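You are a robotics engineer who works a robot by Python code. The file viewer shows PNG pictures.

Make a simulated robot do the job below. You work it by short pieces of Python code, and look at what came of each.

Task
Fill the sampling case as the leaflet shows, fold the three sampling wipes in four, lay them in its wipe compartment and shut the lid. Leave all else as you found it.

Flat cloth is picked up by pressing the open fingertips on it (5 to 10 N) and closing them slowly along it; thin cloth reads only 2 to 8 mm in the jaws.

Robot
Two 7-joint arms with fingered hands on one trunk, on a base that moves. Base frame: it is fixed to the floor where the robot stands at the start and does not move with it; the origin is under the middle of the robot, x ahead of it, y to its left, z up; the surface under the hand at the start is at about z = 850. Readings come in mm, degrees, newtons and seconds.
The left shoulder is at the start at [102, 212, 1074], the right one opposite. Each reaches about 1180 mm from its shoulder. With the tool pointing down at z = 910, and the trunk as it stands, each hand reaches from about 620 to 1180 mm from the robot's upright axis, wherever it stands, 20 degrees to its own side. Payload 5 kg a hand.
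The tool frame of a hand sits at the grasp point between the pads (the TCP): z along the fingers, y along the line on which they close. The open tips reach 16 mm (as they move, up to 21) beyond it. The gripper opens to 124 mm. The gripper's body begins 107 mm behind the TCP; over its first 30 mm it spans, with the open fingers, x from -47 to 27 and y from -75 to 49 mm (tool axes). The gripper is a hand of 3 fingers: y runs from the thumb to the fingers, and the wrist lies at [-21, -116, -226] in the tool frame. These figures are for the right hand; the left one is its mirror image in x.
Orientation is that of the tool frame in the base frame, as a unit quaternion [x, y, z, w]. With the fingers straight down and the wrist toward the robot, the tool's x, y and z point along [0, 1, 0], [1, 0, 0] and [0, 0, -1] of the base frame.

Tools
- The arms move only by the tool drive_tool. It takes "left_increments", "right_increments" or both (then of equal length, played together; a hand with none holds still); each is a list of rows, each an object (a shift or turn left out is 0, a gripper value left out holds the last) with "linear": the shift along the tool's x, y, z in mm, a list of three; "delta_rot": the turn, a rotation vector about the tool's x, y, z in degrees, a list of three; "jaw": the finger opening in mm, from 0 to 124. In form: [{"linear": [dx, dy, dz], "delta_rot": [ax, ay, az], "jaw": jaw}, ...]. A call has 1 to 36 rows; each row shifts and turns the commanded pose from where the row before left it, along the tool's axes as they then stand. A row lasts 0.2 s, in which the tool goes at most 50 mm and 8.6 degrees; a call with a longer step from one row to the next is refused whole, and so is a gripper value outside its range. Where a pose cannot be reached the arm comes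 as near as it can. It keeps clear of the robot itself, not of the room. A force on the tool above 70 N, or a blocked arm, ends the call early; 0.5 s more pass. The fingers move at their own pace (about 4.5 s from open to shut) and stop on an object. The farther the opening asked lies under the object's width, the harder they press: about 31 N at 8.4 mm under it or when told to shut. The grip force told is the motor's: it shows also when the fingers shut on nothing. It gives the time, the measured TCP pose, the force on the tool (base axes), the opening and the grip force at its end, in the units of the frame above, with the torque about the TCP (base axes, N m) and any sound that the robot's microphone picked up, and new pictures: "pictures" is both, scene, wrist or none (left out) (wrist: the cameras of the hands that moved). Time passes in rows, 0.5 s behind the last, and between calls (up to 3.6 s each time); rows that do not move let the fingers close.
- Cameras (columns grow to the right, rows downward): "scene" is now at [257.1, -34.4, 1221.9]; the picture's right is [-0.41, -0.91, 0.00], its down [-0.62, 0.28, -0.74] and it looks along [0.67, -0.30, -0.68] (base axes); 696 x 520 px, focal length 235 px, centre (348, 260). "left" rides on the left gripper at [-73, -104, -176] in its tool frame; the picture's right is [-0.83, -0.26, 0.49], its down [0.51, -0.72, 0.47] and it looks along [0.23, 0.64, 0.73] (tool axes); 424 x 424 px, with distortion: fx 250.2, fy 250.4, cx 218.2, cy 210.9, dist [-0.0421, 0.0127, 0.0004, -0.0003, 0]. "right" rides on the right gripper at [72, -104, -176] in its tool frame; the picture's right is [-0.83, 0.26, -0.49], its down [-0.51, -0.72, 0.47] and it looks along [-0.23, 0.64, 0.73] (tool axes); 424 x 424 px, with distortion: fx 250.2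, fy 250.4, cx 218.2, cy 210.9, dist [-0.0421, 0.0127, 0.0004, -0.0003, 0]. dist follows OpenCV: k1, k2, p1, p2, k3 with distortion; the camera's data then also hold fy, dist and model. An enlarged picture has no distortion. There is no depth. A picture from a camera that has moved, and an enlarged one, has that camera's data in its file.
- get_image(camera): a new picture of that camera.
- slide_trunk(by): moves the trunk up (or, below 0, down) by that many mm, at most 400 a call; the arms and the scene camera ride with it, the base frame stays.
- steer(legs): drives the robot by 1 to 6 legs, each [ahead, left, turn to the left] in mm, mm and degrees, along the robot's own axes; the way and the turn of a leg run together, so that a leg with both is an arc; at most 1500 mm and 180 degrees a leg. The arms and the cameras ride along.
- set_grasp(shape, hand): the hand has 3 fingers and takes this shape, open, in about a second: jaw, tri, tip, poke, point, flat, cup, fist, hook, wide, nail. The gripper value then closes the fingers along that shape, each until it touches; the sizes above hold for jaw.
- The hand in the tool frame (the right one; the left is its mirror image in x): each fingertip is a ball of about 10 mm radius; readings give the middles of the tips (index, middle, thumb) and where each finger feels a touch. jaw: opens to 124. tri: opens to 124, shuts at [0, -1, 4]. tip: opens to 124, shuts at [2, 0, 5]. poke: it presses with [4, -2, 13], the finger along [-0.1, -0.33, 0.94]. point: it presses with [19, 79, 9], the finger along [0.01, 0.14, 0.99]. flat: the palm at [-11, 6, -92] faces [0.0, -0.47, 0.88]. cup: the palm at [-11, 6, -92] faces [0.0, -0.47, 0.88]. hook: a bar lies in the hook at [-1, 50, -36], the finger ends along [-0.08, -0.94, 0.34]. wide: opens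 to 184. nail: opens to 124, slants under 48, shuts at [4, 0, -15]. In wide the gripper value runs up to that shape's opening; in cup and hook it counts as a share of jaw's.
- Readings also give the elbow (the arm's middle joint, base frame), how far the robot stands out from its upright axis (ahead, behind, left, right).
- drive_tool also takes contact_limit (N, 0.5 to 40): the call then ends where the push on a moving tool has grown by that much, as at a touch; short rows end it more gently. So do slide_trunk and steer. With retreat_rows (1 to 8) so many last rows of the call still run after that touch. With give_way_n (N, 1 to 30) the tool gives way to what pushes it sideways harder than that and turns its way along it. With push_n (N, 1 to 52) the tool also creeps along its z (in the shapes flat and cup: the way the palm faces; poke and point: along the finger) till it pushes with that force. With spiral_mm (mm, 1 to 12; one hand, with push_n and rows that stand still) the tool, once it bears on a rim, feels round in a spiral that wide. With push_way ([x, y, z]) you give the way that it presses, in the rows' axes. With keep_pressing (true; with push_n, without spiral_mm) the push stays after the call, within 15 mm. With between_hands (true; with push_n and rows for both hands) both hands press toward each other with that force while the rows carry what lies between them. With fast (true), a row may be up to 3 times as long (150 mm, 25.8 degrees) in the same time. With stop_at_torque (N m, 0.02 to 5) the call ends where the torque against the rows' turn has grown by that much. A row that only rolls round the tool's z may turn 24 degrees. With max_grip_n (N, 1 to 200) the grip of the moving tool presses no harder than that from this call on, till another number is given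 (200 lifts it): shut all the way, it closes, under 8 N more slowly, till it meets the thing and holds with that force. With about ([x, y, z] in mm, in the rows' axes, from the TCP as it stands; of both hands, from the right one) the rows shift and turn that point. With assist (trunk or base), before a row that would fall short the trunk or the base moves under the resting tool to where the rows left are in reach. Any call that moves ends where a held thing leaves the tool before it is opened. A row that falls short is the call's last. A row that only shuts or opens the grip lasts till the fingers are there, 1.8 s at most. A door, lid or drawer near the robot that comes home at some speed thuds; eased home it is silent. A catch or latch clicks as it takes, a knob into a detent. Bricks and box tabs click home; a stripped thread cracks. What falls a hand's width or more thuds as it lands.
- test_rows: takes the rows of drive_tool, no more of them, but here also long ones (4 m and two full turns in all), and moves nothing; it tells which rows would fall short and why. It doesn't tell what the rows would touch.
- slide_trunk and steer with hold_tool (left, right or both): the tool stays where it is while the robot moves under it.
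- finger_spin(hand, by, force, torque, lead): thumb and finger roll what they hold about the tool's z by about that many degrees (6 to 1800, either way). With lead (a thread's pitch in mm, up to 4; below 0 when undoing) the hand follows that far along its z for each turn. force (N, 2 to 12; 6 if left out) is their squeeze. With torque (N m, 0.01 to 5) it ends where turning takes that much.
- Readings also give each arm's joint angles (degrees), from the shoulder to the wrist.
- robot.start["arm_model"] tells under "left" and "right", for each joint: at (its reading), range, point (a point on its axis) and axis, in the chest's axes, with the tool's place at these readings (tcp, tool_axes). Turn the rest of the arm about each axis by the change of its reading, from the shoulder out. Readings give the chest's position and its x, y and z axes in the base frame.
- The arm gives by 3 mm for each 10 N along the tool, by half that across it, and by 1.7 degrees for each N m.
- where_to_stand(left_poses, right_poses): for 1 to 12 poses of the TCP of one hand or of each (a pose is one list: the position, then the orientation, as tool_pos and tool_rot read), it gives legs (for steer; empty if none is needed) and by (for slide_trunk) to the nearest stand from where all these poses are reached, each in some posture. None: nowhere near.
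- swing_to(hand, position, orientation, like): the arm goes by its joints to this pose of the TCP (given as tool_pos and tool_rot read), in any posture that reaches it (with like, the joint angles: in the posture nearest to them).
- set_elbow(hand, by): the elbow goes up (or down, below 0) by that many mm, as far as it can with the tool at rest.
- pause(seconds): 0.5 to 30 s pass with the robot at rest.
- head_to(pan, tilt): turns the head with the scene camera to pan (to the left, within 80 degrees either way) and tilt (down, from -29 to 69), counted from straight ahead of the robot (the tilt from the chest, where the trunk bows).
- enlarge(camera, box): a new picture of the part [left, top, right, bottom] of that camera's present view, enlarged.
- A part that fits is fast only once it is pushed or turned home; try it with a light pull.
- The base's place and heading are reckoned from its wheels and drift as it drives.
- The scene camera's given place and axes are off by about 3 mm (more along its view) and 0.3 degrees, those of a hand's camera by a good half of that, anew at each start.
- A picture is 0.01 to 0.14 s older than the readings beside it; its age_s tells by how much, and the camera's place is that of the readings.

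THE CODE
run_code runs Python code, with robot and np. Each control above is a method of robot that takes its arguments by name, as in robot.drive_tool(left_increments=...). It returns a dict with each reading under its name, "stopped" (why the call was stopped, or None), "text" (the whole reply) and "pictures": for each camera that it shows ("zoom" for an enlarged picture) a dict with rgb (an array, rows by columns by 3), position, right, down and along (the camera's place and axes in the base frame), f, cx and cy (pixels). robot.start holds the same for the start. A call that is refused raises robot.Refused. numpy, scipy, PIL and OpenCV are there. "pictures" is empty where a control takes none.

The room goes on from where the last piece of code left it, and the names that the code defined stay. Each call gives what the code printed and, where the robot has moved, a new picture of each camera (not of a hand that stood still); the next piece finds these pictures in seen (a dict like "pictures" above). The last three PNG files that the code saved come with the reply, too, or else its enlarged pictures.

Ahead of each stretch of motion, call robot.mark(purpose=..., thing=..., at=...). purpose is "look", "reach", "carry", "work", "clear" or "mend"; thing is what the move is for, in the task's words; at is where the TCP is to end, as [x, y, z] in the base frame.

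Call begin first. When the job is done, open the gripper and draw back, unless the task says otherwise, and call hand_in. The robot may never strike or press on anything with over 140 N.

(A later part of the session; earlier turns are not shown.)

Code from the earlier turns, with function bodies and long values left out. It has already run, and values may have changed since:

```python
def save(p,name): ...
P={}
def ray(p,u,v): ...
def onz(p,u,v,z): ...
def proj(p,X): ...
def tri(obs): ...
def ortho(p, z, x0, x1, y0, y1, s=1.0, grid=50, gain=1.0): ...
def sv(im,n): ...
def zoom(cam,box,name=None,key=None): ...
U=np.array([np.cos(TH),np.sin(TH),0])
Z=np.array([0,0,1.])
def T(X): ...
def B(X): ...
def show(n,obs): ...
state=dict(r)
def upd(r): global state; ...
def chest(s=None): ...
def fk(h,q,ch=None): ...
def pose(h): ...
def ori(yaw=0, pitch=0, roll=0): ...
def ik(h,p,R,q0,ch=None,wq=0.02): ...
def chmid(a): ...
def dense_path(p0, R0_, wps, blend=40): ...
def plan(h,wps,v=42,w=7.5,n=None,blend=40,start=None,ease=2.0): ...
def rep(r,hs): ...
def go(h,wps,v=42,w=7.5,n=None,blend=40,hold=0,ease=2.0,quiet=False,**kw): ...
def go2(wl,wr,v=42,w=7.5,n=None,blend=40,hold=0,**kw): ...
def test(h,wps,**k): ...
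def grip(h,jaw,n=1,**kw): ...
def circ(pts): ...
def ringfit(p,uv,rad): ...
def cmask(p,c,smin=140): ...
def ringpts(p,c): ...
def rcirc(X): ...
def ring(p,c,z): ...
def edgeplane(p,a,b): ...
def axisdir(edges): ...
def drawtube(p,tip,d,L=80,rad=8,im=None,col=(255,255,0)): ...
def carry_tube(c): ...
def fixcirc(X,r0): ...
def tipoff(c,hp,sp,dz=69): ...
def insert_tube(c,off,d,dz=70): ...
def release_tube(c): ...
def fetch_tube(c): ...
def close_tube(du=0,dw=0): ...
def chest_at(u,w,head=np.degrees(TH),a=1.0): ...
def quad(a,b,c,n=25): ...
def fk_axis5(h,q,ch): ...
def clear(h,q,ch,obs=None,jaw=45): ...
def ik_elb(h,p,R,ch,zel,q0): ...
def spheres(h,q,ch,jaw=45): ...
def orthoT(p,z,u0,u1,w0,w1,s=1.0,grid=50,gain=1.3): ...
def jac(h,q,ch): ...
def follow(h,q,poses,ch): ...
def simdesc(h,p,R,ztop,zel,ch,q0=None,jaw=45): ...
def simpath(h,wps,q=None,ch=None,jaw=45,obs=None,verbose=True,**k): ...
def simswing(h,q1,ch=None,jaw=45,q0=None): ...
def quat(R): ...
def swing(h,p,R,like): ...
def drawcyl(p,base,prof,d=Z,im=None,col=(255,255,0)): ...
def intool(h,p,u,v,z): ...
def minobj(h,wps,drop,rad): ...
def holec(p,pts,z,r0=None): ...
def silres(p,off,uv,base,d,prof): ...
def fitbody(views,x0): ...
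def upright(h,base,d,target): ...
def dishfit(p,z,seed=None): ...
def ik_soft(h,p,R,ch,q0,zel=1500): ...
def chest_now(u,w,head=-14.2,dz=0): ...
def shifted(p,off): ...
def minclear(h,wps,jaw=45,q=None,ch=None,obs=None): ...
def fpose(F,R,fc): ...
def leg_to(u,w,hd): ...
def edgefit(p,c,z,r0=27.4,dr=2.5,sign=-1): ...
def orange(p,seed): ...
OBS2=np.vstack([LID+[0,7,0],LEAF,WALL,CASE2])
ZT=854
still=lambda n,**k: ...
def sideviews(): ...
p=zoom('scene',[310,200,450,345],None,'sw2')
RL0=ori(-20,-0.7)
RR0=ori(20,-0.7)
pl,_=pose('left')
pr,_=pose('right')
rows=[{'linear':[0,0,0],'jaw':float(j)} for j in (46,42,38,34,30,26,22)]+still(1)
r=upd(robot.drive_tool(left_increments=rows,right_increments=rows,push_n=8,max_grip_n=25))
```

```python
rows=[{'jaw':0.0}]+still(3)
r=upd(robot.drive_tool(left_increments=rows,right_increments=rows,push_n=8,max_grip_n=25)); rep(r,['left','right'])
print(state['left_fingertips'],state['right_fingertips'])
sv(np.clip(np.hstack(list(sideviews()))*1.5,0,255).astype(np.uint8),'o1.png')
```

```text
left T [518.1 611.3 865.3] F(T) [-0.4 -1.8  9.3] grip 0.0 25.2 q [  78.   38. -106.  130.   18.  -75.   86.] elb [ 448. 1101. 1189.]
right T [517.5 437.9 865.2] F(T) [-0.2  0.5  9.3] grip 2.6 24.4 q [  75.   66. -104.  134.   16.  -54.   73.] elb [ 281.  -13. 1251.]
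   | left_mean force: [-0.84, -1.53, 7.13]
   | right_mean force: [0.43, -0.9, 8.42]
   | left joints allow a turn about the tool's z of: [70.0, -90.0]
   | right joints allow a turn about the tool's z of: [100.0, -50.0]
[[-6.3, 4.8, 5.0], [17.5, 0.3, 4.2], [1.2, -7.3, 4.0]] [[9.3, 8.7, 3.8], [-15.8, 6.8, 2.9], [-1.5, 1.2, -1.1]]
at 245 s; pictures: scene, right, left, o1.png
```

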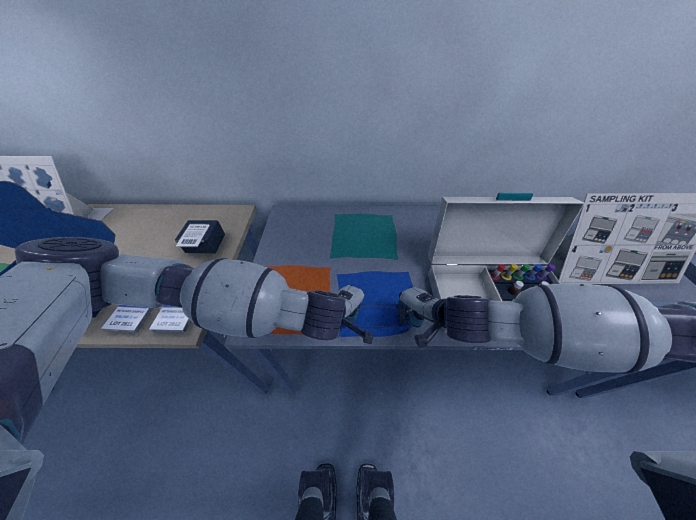

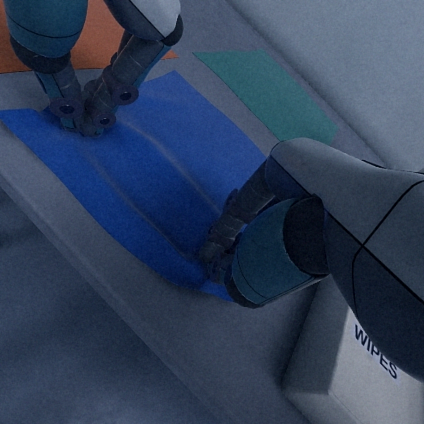

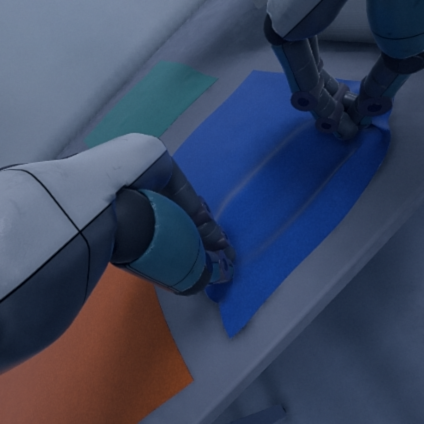

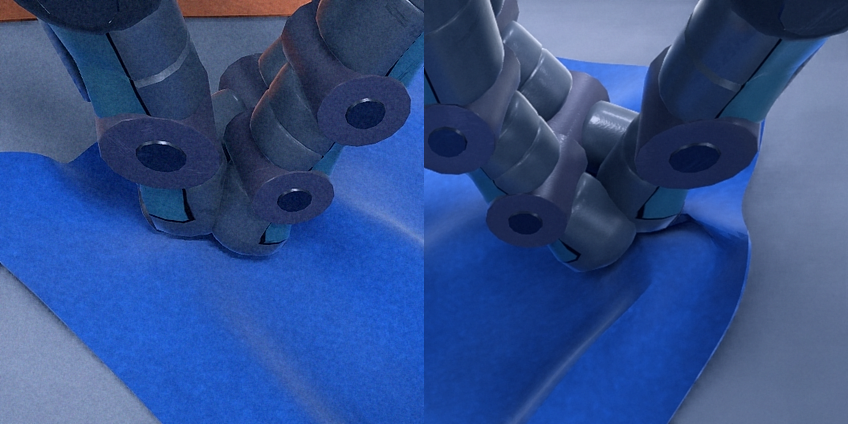

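```python
robot.mark(purpose='work',thing='fold the blue wipe in half',at=B([700,525,875]).tolist())
pl,Rl=pose('left'); pr,Rr=pose('right')
r=go2([(pl+Z*30+U*3,Rl)],[(pr+Z*30+U*3,Rr)],v=8)
print(state['left_fingertips'],state['right_fingertips'])
sv(np.clip(np.hstack(list(sideviews()))*1.5,0,255).astype(np.uint8),'o1.png')
```

```text
left T [521.6 611.8 891.8] F(T) [0.1 0.1 0. ] grip 0.0 25.0 q [  79.   39. -104.  132.   21.  -76.   85.] elb [ 451. 1104. 1200.]
right T [522.1 436.6 892.3] F(T) [ 0.1  0.  -0.2] grip 1.1 24.8 q [  77.   67. -103.  136.   20.  -56.   71.] elb [ 277.  -17. 1262.]
   | left joints allow a turn about the tool's z of: [70.0, -80.0]
   | right joints allow a turn about the tool's z of: [100.0, -50.0]
[[-6.3, 4.8, 5.0], [17.2, 0.2, 4.2], [0.6, -7.7, 3.8]] [[8.0, 8.5, 4.4], [-15.8, 6.8, 2.9], [-1.5, 1.2, -1.1]]
at 247 s; pictures: scene, right, left, o1.png
```

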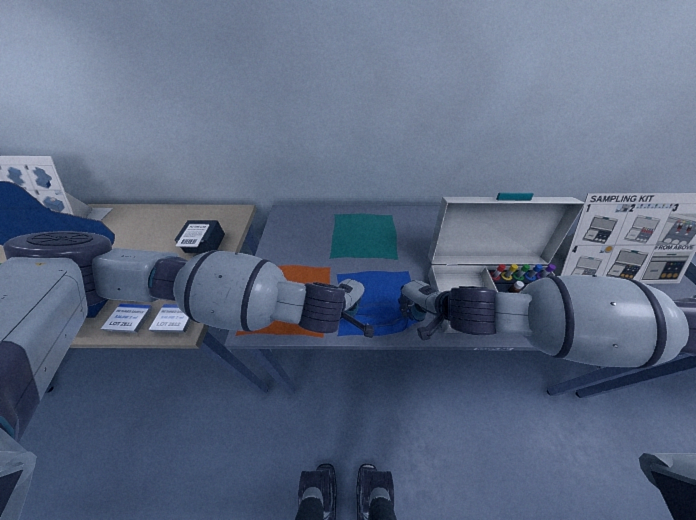

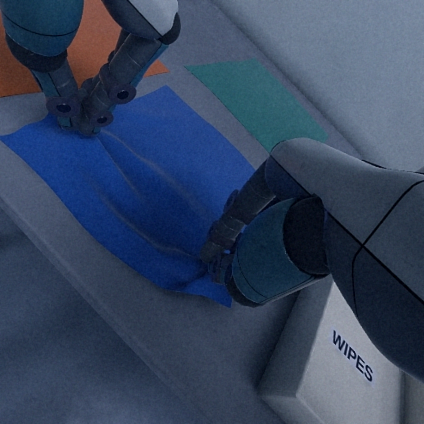

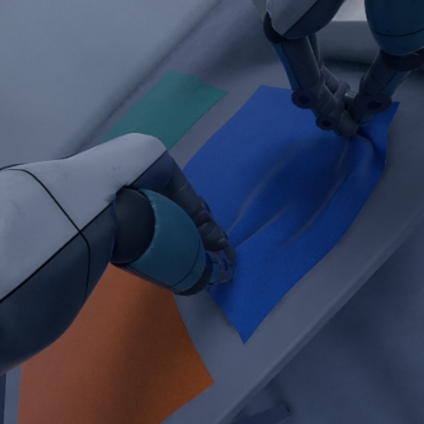

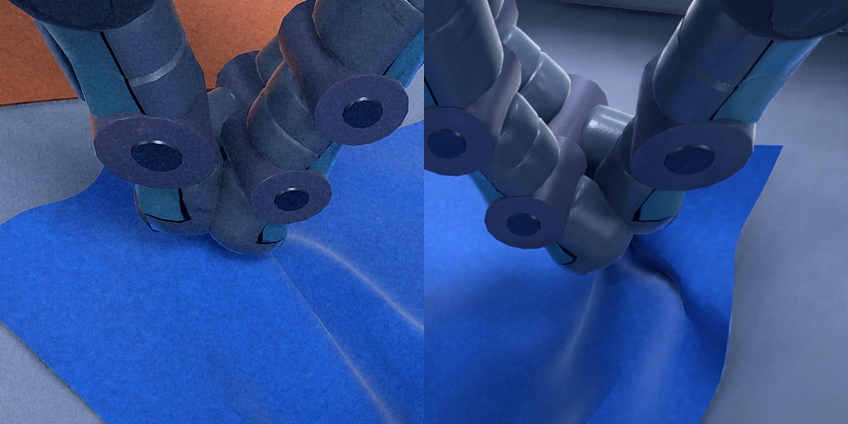

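```python
robot.mark(purpose='mend',thing='blue wipe, lay back and pinch at the far edge',at=B([680,520,890]).tolist())
go2([(B([517,614,867]),Rl)],[(B([517,434,868]),Rr)],v=8)
r=upd(robot.drive_tool(left_increments=[{'jaw':44.}],right_increments=[{'jaw':44.}]))
RL0=ori(-20,-0.5); RR0=ori(20,-0.3)
wl=[(B([518,614,905]),RL0,None,15),(B([665,622,905]),RL0)]; wr=[(B([518,434,905]),RR0,None,15),(B([665,432,905]),RR0)]
if minclear('right',wr,44,obs=OBS2)>15: r=go2(wl,wr,v=35)
def views(u0=420,u1=800,w0=330,w1=710,s=1.3,z=854,name='o1.png',cams=('scene','left','right')):
    ims=[]
    for c in cams:
        p=robot.get_image(camera=c)['pictures'][c]
        if c=='scene':
            uv=proj(p,np.array([B([a,b,z]) for a in (u0,u1) for b in (w0,w1)])); lo=np.maximum(uv.min(0)-2,0); hi=np.minimum(uv.max(0)+2,[696,520])
            p=zoom('scene',[lo[0],lo[1],hi[0],hi[1]])
        P['v'+c]=p; ims.append(orthoT(p,z,u0,u1,w0,w1,s,50,1.5))
    sv(np.hstack(ims),name)
views()
```

```text
STOPPED: stopped in row 6 (right hand): the held thing left the tool; the commanded pose is now the measured one
left T [517.6 614.1 868.2] F(T) [-0.  -0.2  0.3] grip 0.0 24.2 q [  78.   38. -106.  130.   18.  -75.   85.] elb [ 446. 1104. 1189.]
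right T [516.5 434.1 869.5] F(T) [ 0.5 -0.2 -0.3] grip 1.1 24.9 q [  74.   67. -103.  134.   17.  -54.   72.] elb [ 275.  -15. 1252.]
   | left joints allow a turn about the tool's z of: [70.0, -90.0]
   | right joints allow a turn about the tool's z of: [100.0, -50.0]
   | stopped in row 6 (right hand): the held thing left the tool; the commanded pose is now the measured one
min clear ('ttip', 64) at [646. 432. 905.] end q [  85.   59. -100.  119.   37.  -49.   59.]
left T [665.3 621.6 904.6] F(T) [-0.1 -0.   0.1] grip 43.8 0.1 q [  85.   38. -101.  115.   33.  -63.   74.] elb [ 468. 1099. 1240.]
right T [664.8 432.2 905.1] F(T) [ 0.6 -0.   0.1] grip 41.1 0.0 q [  84.   60. -100.  118.   37.  -49.   59.] elb [ 341.   16. 1272.]
   | left joints allow a turn about the tool's z of: [50.0, -110.0]
   | right joints allow a turn about the tool's z of: [120.0, -30.0]
at 251 s; pictures: scene, right, left, o1.png
```

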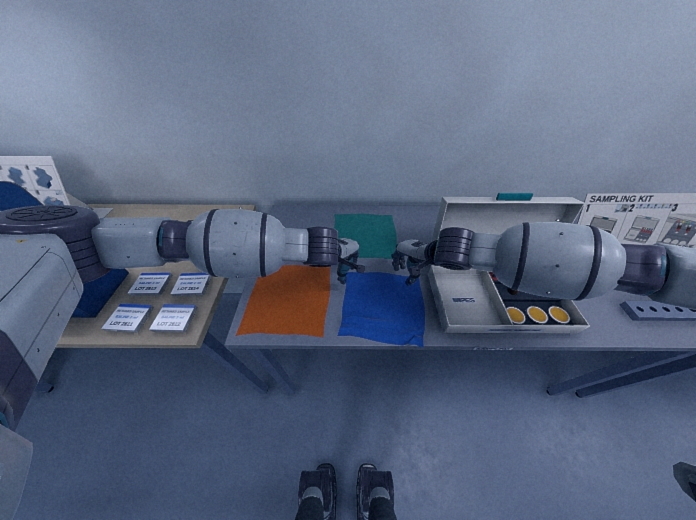

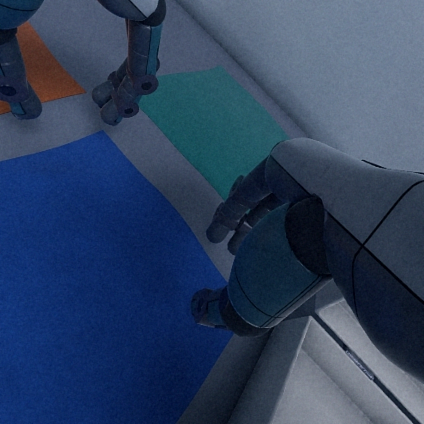

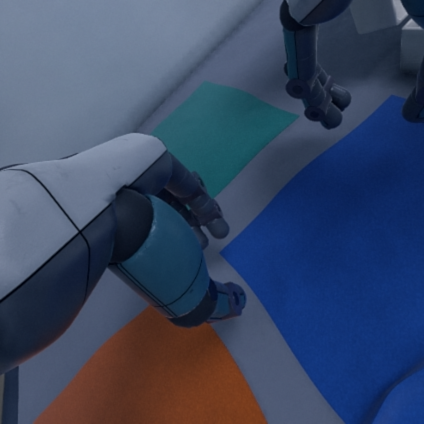

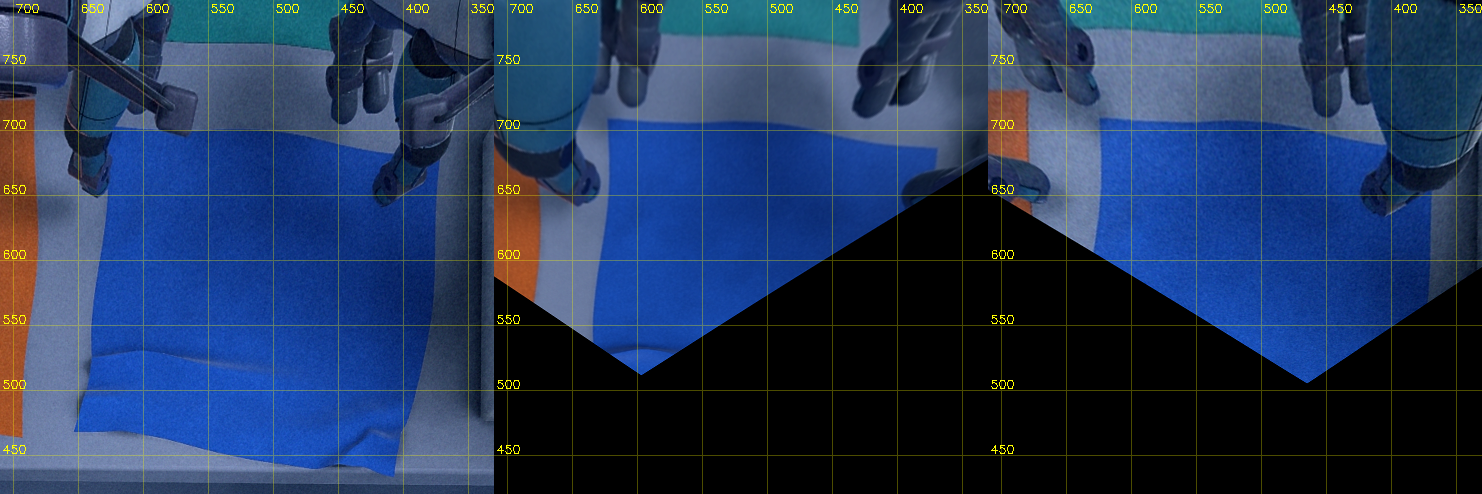

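```python
RL0=ori(-20,0.4); RR0=ori(12,0.7)
wl=[(B([663,600,880]),RL0,None,8),(B([663,600,869]),RL0)]; wr=[(B([648.5,395,880]),RR0,None,8),(B([648.5,395,870.5]),RR0)]
robot.mark(purpose='reach',thing='far corners of the blue wipe',at=B([656,498,866]).tolist())
if minclear('right',wr,44,obs=OBS2)>10:
    go2(wl,wr,v=15)
    r=upd(robot.drive_tool(left_increments=still(4),right_increments=still(4),push_n=7)); rep(r,['left','right'])
    a=np.hstack(list(sideviews()))
    rows=[{'jaw':0.0}]+still(6)
    r=upd(robot.drive_tool(left_increments=rows,right_increments=rows,push_n=7,max_grip_n=25)); rep(r,['left','right'])
    print(state['left_fingertips'],state['right_fingertips'])
    sv(np.clip(np.vstack([a,np.hstack(list(sideviews()))])*1.5,0,255).astype(np.uint8),'o1.png')
```

```text
min clear ('ttip', 30) at [648. 395. 875.] end q [ 79.  62. -99. 119.  28. -50.  69.]
left T [662.8 600.1 869. ] F(T) [-0.3 -0.1  0.1] grip 43.8 0.1 q [  82.   35. -101.  113.   29.  -63.   76.] elb [ 475. 1077. 1214.]
right T [649.1 394.5 870.2] F(T) [-0.  -0.2  0.1] grip 41.1 0.0 q [  79.   62. -100.  119.   28.  -51.   70.] elb [ 316.    3. 1258.]
   | left joints allow a turn about the tool's z of: [50.0, -110.0]
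   | right joints allow a turn about the tool's z of: [120.0, -40.0]
left T [662.  599.6 864.8] F(T) [0.1 0.4 9.8] grip 44.0 0.1 q [  82.   35. -101.  112.   28.  -62.   76.] elb [ 473. 1077. 1210.]
right T [648.5 395.  867.2] F(T) [ 0.8 -0.9  9.4] grip 44.0 0.1 q [  79.   62. -100.  119.   28.  -51.   69.] elb [ 317.    4. 1256.]
   | left_mean force: [0.23, 0.19, 6.0]
   | left_touch: [[-13.3, 33.0, 16.2], -, [-2.7, -37.4, 15.9]]
   | right_mean force: [0.21, -0.83, 6.63]
   | right_touch: [[14.2, 32.9, 16.3], -, [4.3, -37.6, 15.6]]
   | left joints allow a turn about the tool's z of: [50.0, -110.0]
   | right joints allow a turn about the tool's z of: [120.0, -40.0]
left T [662.5 599.9 865.3] F(T) [0.1 0.8 7.7] grip 0.0 25.1 q [  81.   35. -101.  112.   28.  -62.   76.] elb [ 473. 1077. 1210.]
right T [648.3 395.  867.5] F(T) [-1.3  0.7  6.1] grip 0.0 25.0 q [ 79.  62. -99. 119.  28. -51.  70.] elb [ 316.    4. 1256.]
   | left_mean force: [-0.28, 0.3, 6.63]
   | right_mean force: [-1.09, 0.59, 7.11]
   | right_touch: [-, -, [3.6, -17.3, 15.9]]
   | left joints allow a turn about the tool's z of: [50.0, -110.0]
   | right joints allow a turn about the tool's z of: [120.0, -40.0]
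[[-10.2, 1.3, 4.1], [14.5, 1.0, 4.5], [1.6, -8.7, 3.0]] [[9.0, 1.9, 4.9], [-15.5, 3.1, 4.1], [-0.9, -12.4, 4.0]]
at 258 s; pictures: scene, right, left, o1.png
```

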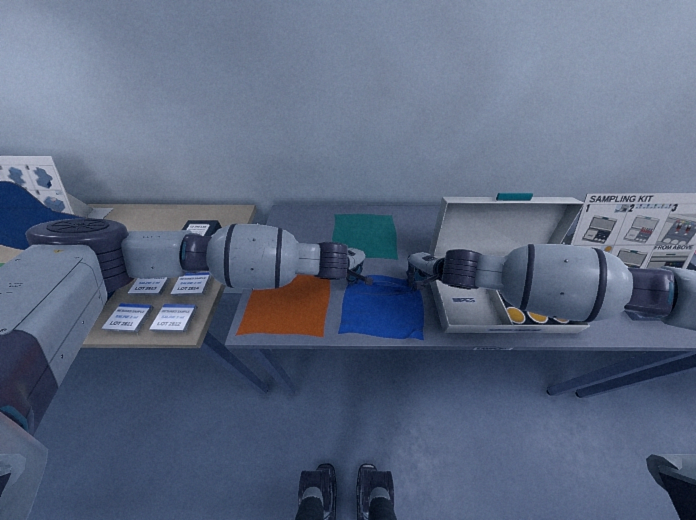

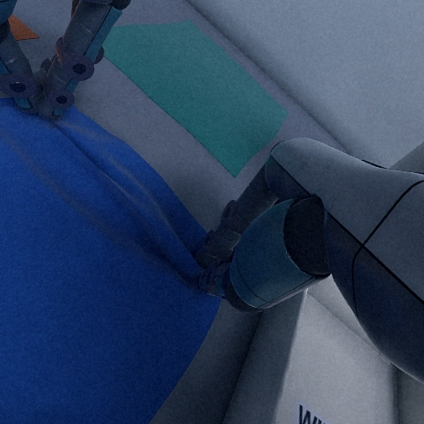

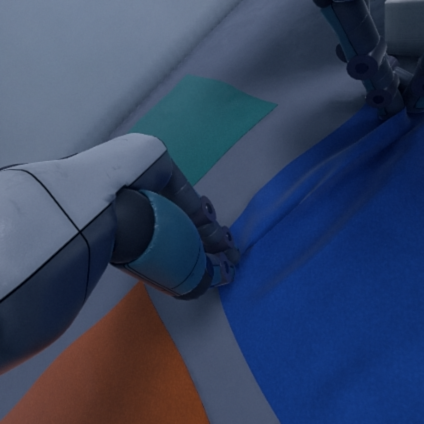

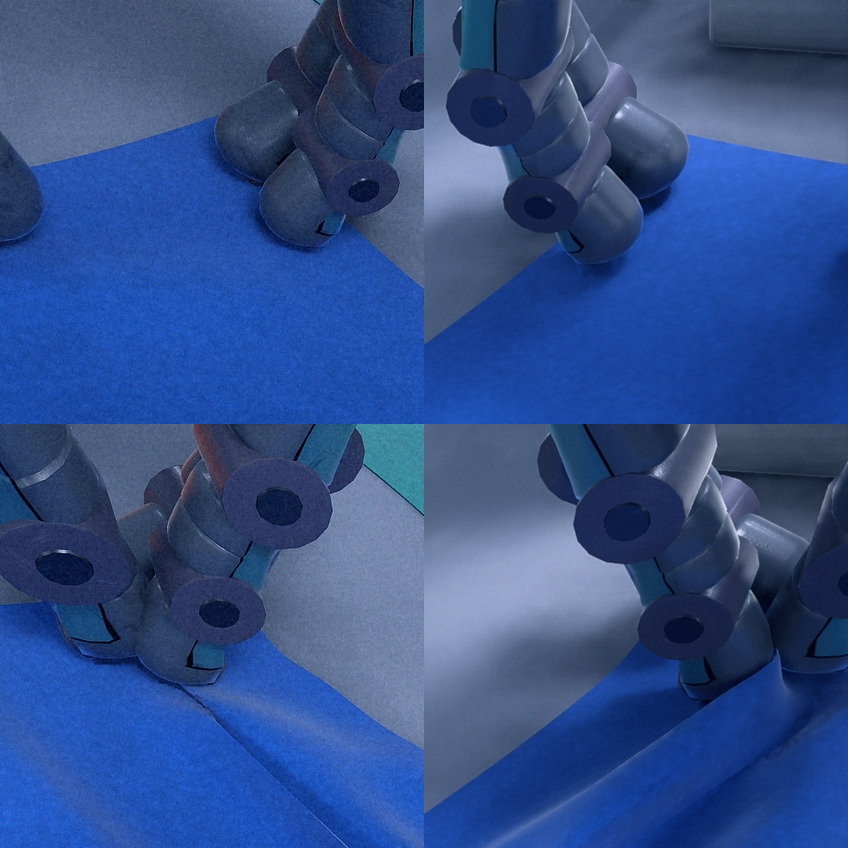

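```python
robot.mark(purpose='work',thing='fold the blue wipe in half',at=B([490,515,875]).tolist())
pl,Rl=pose('left'); pr,Rr=pose('right')
r=go2([(B([680,602,905]),Rl)],[(B([672,397,907]),Rr)],v=10)
sv(np.clip(np.hstack(list(sideviews()))*1.5,0,255).astype(np.uint8),'o2.png')
views()
```

```text
left T [680.7 602.6 901.4] F(T) [-0.3 -0.3 -0.1] grip 0.0 25.0 q [  84.   35. -100.  113.   32.  -63.   74.] elb [ 479. 1081. 1232.]
right T [672.3 396.5 904.5] F(T) [ 0.3 -0.1 -0.6] grip 0.0 25.2 q [ 82.  62. -98. 119.  33. -52.  66.] elb [ 324.    5. 1269.]
   | left joints allow a turn about the tool's z of: [50.0, -110.0]
   | right joints allow a turn about the tool's z of: [120.0, -40.0]
at 261 s; pictures: scene, right, left, o2.png, o1.png
```

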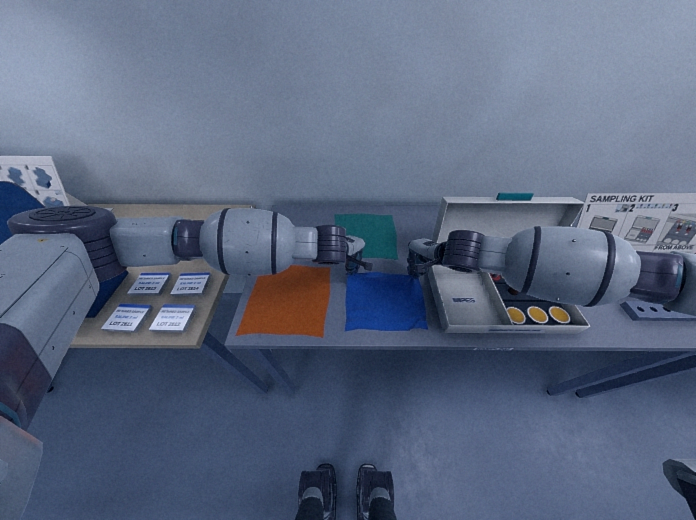

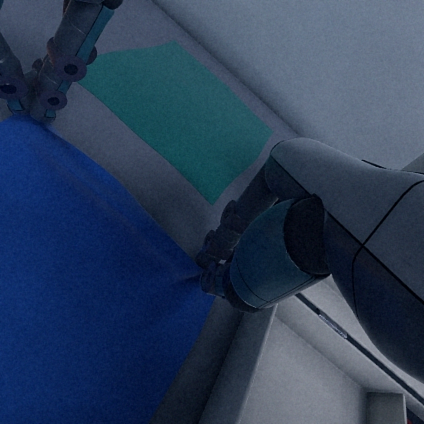

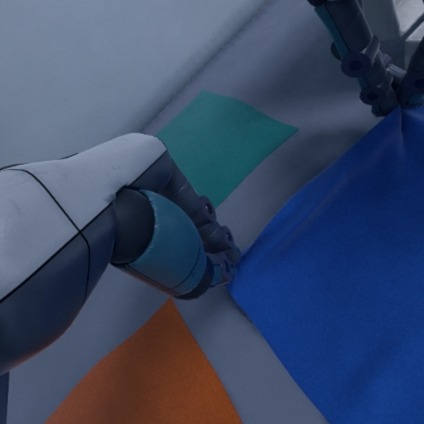

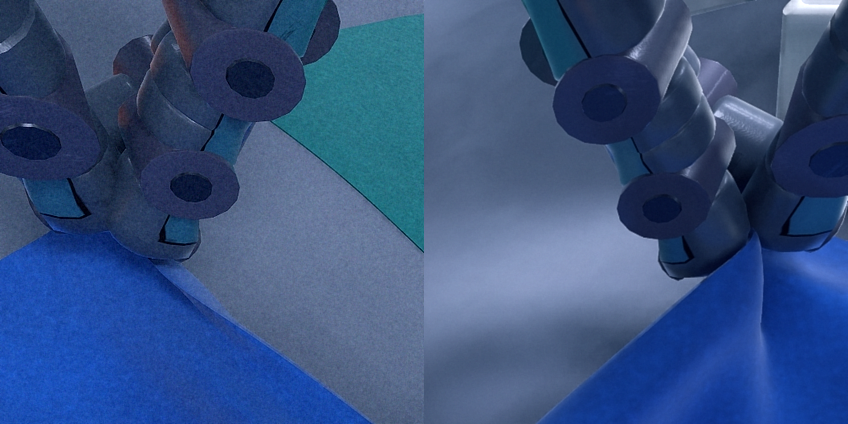

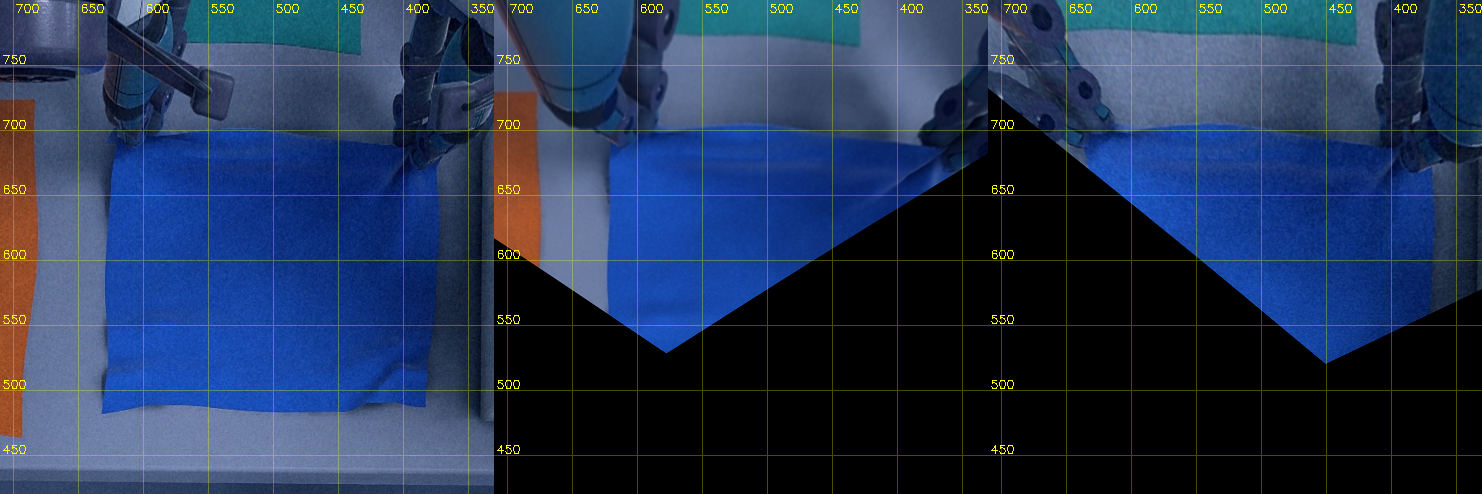

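```python
wl=[(B([688,615,1000]),Rl,None,50),(B([700,616,1092]),Rl)]; wr=[(B([684,408,1002]),Rr,None,50),(B([700,409,1094]),Rr)]
if minclear('right',wr,10,obs=OBS2)>20:
    r=go2(wl,wr,v=25,hold=2)
    p=zoom('scene',[310,170,470,320],'z1.png','h1')
```

```text
min clear ('tips', 38) at [673. 398. 910.] end q [ 98.  63. -91. 122.  55. -64.  56.]
left T [ 700.1  616.3 1091.6] F(T) [0.2 0.  0. ] grip 0.0 24.3 q [ 99.  39. -92. 118.  52. -70.  66.] elb [ 484. 1104. 1339.]
right T [ 700.3  409.6 1092.6] F(T) [ 0.4 -0.4 -0.2] grip 0.0 24.8 q [ 98.  63. -92. 122.  55. -63.  56.] elb [ 335.    2. 1344.]
   | left_mean force: [0.03, -0.14, 0.03]
   | right_mean force: [0.08, -0.5, -0.07]
   | left joints allow a turn about the tool's z of: [220.0, -110.0]
   | right joints allow a turn about the tool's z of: [120.0, -220.0]
at 267 s; pictures: scene, right, left, z1.png
```

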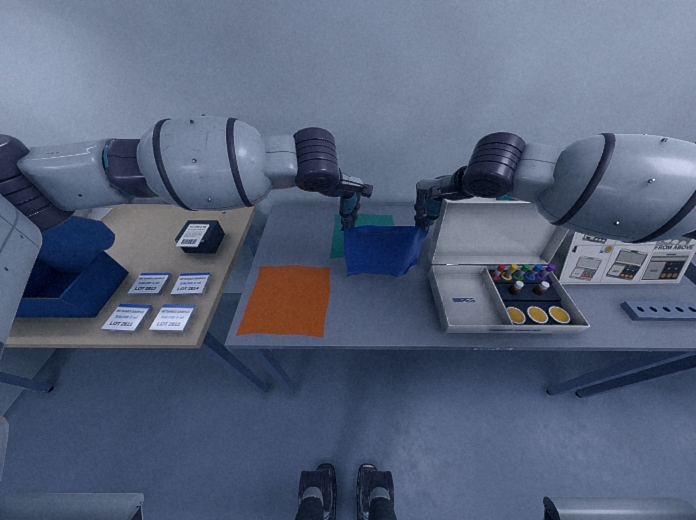

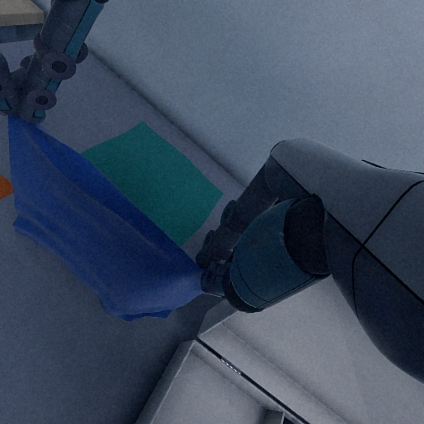

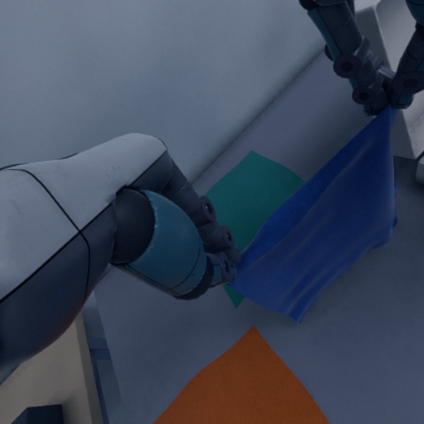

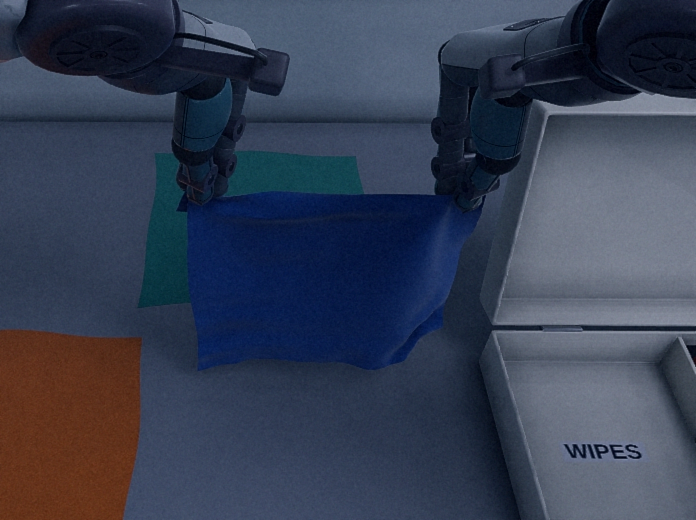

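```python
L=seen['left']; Rr_=seen['right']
show('BL',[(P['h1'],198,370),(L,300,321),(Rr_,15,230)])
show('BL2',[(L,300,321),(Rr_,15,230)])
show('BR',[(P['h1'],443,325),(Rr_,173,311)])
show('wave',[(P['h1'],380,369),(Rr_,128,321)])
zoom('right',[0,170,240,370],'z1.png'); zoom('left',[200,90,424,340],'z2.png')
```

```text
BL [810.4 439.1 862.5] T [679.  623.3 862.5] [3.6, 6.4, 4.3]
BL2 [802.2 432.7 893.8] T [672.6 615.  893.8] [1.5, 1.5]
BR [791.7 187.5 874.6] T [722.2 374.8 874.6] [1.0, 1.0]
wave [766.2 251.1 848.9] T [681.9 430.2 848.9] [9.8, 9.8]
at 271 s; pictures: z1.png, z2.png
```

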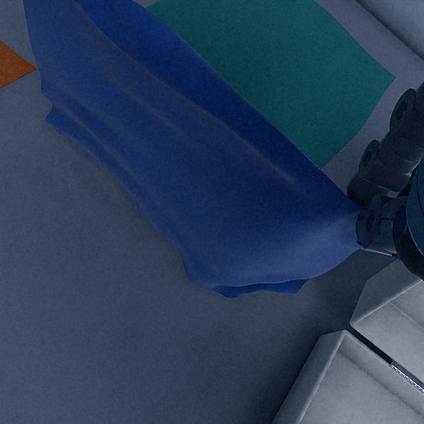

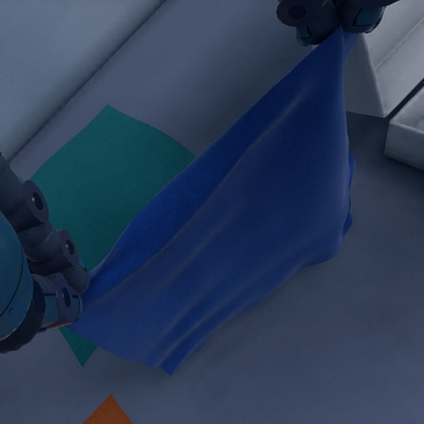

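```python
wl=[(B([680,618,1070]),Rl,None,20),(B([515,618,930]),Rl)]; wr=[(B([680,410,1071]),Rr,None,20),(B([515,410,931]),Rr)]
simpath('right',wr,obs=OBS2); simpath('left',wl,obs=OBS2)
r=go2(wl,wr,v=18)
views()
```

```text
right 8 rows end q [  80.   71. -102.  140.   22.  -62.   76.] elb [ 253.  -31. 1283.] min clear ('tips', 58) row 0 end [('ttip', 60), ('tips', 60)] err 0.0 qmin [  80.   63. -102.  123.   22.  -63.   57.] qmax [ 98.  71. -92. 140.  54. -62.  76.]
left 8 rows end q [  83.   40. -104.  136.   23.  -78.   86.] elb [ 453. 1114. 1225.] min clear ('fing', 245) row 0 end [('tips', 252), ('fing', 256)] err 0.0 qmin [  83.   39. -104.  119.   23.  -78.   67.] qmax [ 98.  40. -93. 136.  51. -70.  86.]
left T [514.7 618.  929.2] F(T) [ 0.1  0.  -0.2] grip 0.0 25.5 q [  82.   40. -103.  136.   23.  -78.   86.] elb [ 452. 1115. 1222.]
right T [514.7 408.8 931.7] F(T) [ 0.  -0.2 -0.1] grip 0.0 25.1 q [  79.   72. -101.  140.   22.  -62.   76.] elb [ 252.  -32. 1283.]
   | left joints allow a turn about the tool's z of: [70.0, -80.0]
   | right joints allow a turn about the tool's z of: [90.0, -260.0]
at 278 s; pictures: scene, right, left, o1.png
```

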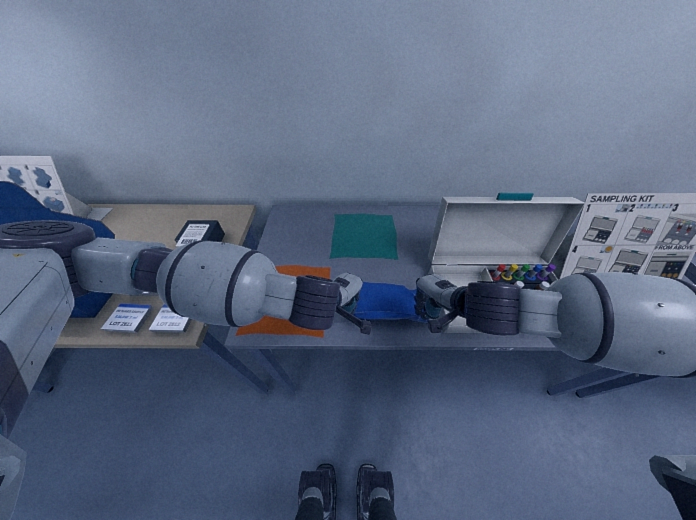

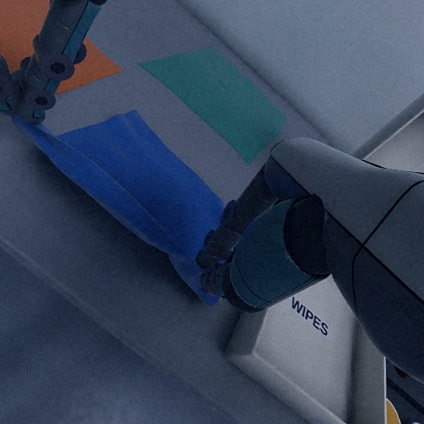

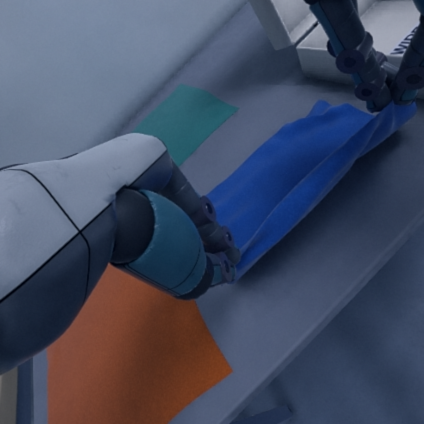

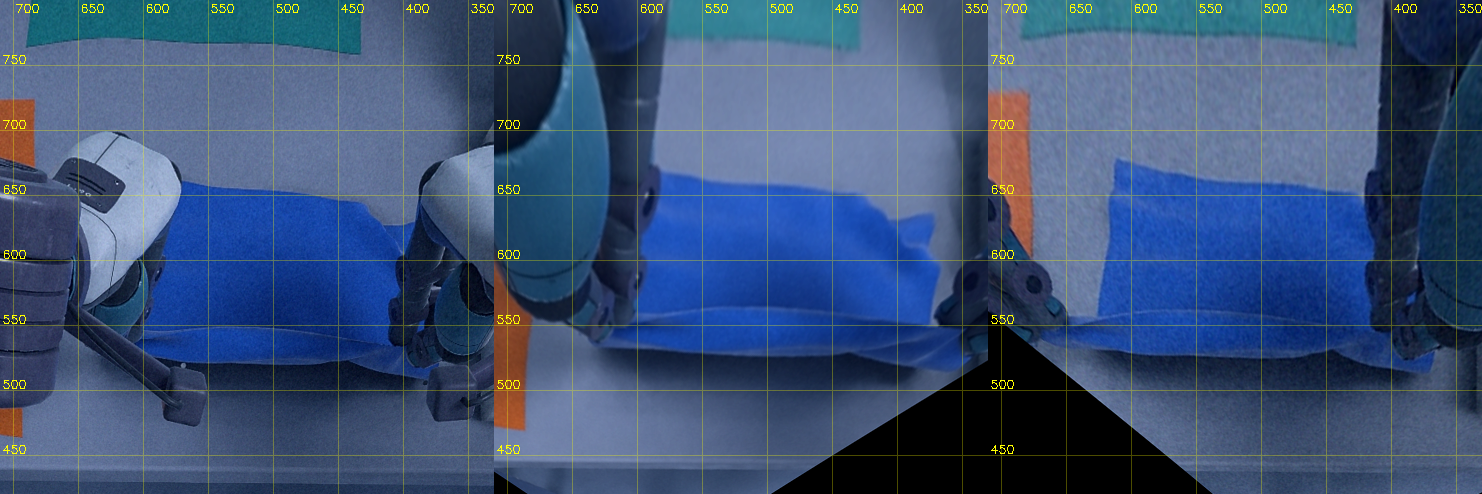

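```python
wl=[(B([548,612,932]),Rl,None,25),(B([600,602,908]),Rl,None,25),(B([624,598,872]),Rl)]; wr=[(B([538,405,932]),Rr,None,25),(B([582,399,908]),Rr,None,25),(B([604,396,874]),Rr)]
r=go2(wl,wr,v=16)
a=np.hstack(list(sideviews()))
views(name='o1.png')
sv(np.clip(a*1.5,0,255).astype(np.uint8),'o2.png')
```

```text
left T [624.7 597.4 873.1] F(T) [0.  0.  2.1] grip 0.0 24.9 q [  82.   36. -103.  118.   25.  -66.   80.] elb [ 471. 1082. 1213.]
right T [603.9 396.5 875.3] F(T) [ 0.1 -0.2  3.2] grip 0.0 25.1 q [  78.   65. -101.  125.   24.  -53.   73.] elb [ 294.  -10. 1262.]
   | left joints allow a turn about the tool's z of: [50.0, -100.0]
   | right joints allow a turn about the tool's z of: [110.0, -40.0]
at 284 s; pictures: scene, right, left, o1.png, o2.png
```

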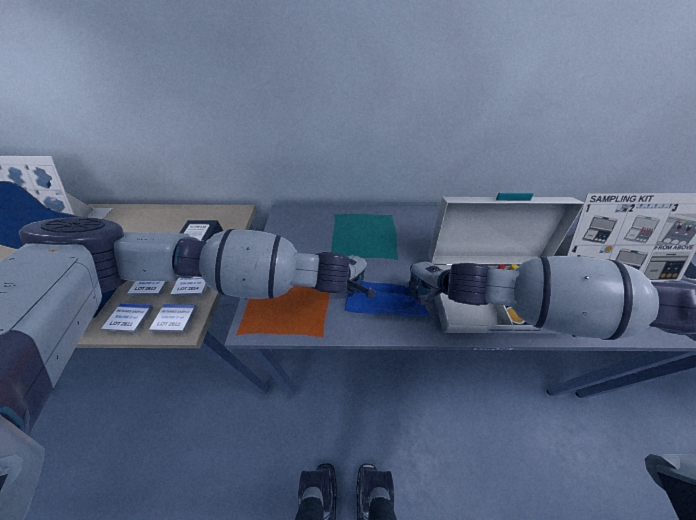

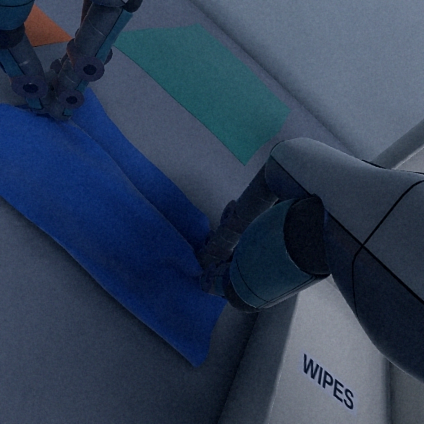

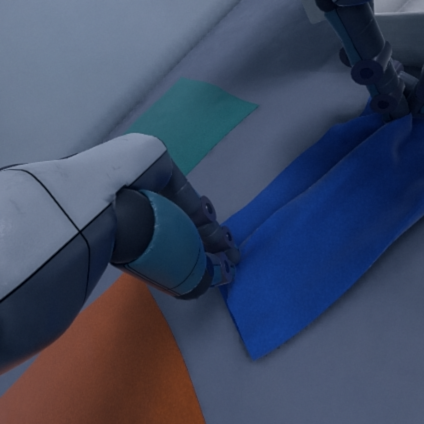

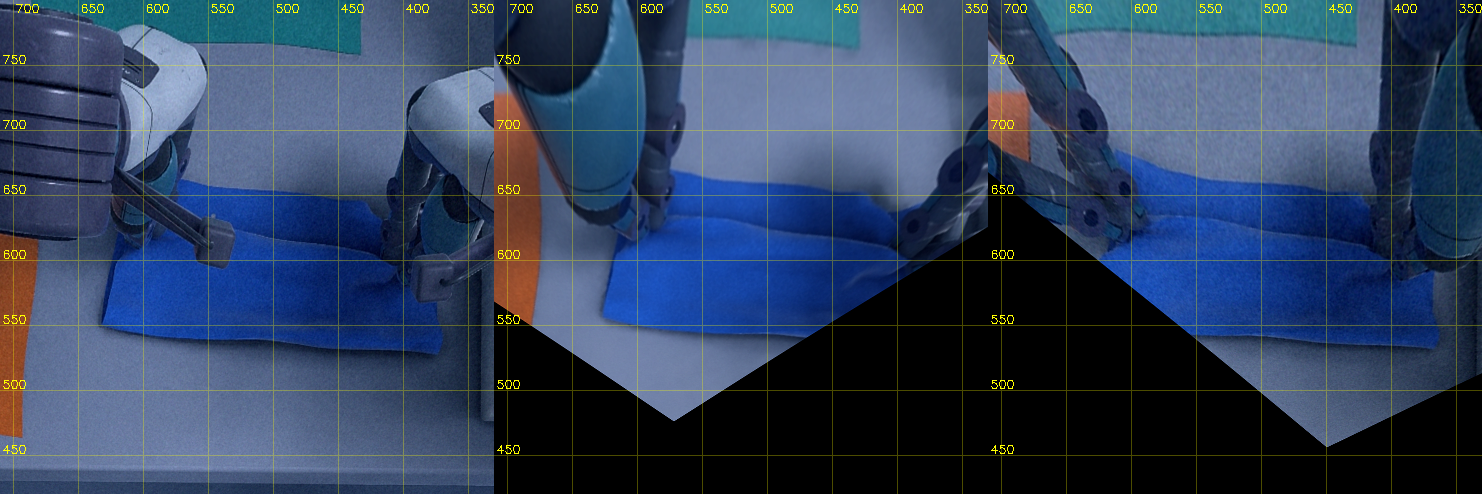

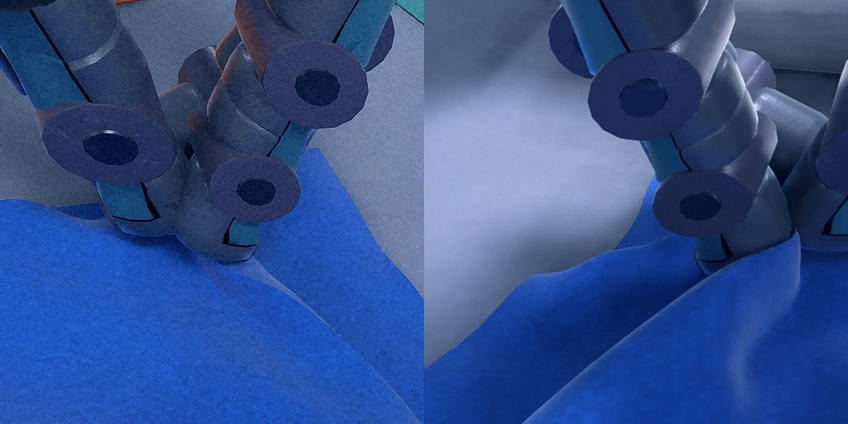

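```python
robot.mark(purpose='mend',thing='blue wipe, lay the tucked edge out flat',at=B([690,505,870]).tolist())
wl=[(B([630,600,915]),Rl,None,25),(B([728,607,912]),Rl,None,0),(B([722,607,897]),Rl,None,8),(B([690,607,871]),Rl)]
wr=[(B([612,398,917]),Rr,None,25),(B([718,403,914]),Rr,None,0),(B([712,403,899]),Rr,None,8),(B([680,403,873]),Rr)]
if minclear('right',wr,10,obs=OBS2)>10:
    r=go2(wl[:2],wr[:2],v=18)
    a=np.hstack(list(sideviews()))
    r=go2(wl[2:],wr[2:],v=10)
    sv(np.clip(np.vstack([a,np.hstack(list(sideviews()))])*1.5,0,255).astype(np.uint8),'o2.png')
    views()
```

```text
min clear ('knuck', 27) at [716. 403. 914.] end q [  81.   59. -100.  115.   30.  -50.   68.]
left T [728.4 607.2 912. ] F(T) [-0.1 -0.  -0.3] grip 0.0 25.2 q [  87.   34. -100.  107.   37.  -59.   70.] elb [ 489. 1073. 1251.]
right T [717.5 403.1 913.1] F(T) [ 0.3 -0.2 -0.2] grip 0.0 24.7 q [  86.   58. -100.  113.   38.  -50.   63.] elb [ 354.   23. 1279.]
   | left joints allow a turn about the tool's z of: [40.0, -120.0]
   | right joints allow a turn about the tool's z of: [120.0, -30.0]
left T [689.3 607.  870. ] F(T) [ 0.2 -0.  -0.1] grip 0.0 25.2 q [  83.   35. -102.  110.   31.  -60.   74.] elb [ 478. 1078. 1223.]
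right T [680.2 402.1 873.4] F(T) [ 0.6 -0.2  1. ] grip 0.0 24.3 q [  81.   60. -100.  116.   31.  -50.   68.] elb [ 337.   16. 1258.]
   | left joints allow a turn about the tool's z of: [40.0, -120.0]
   | right joints allow a turn about the tool's z of: [120.0, -30.0]
at 290 s; pictures: scene, right, left, o2.png, o1.png
```

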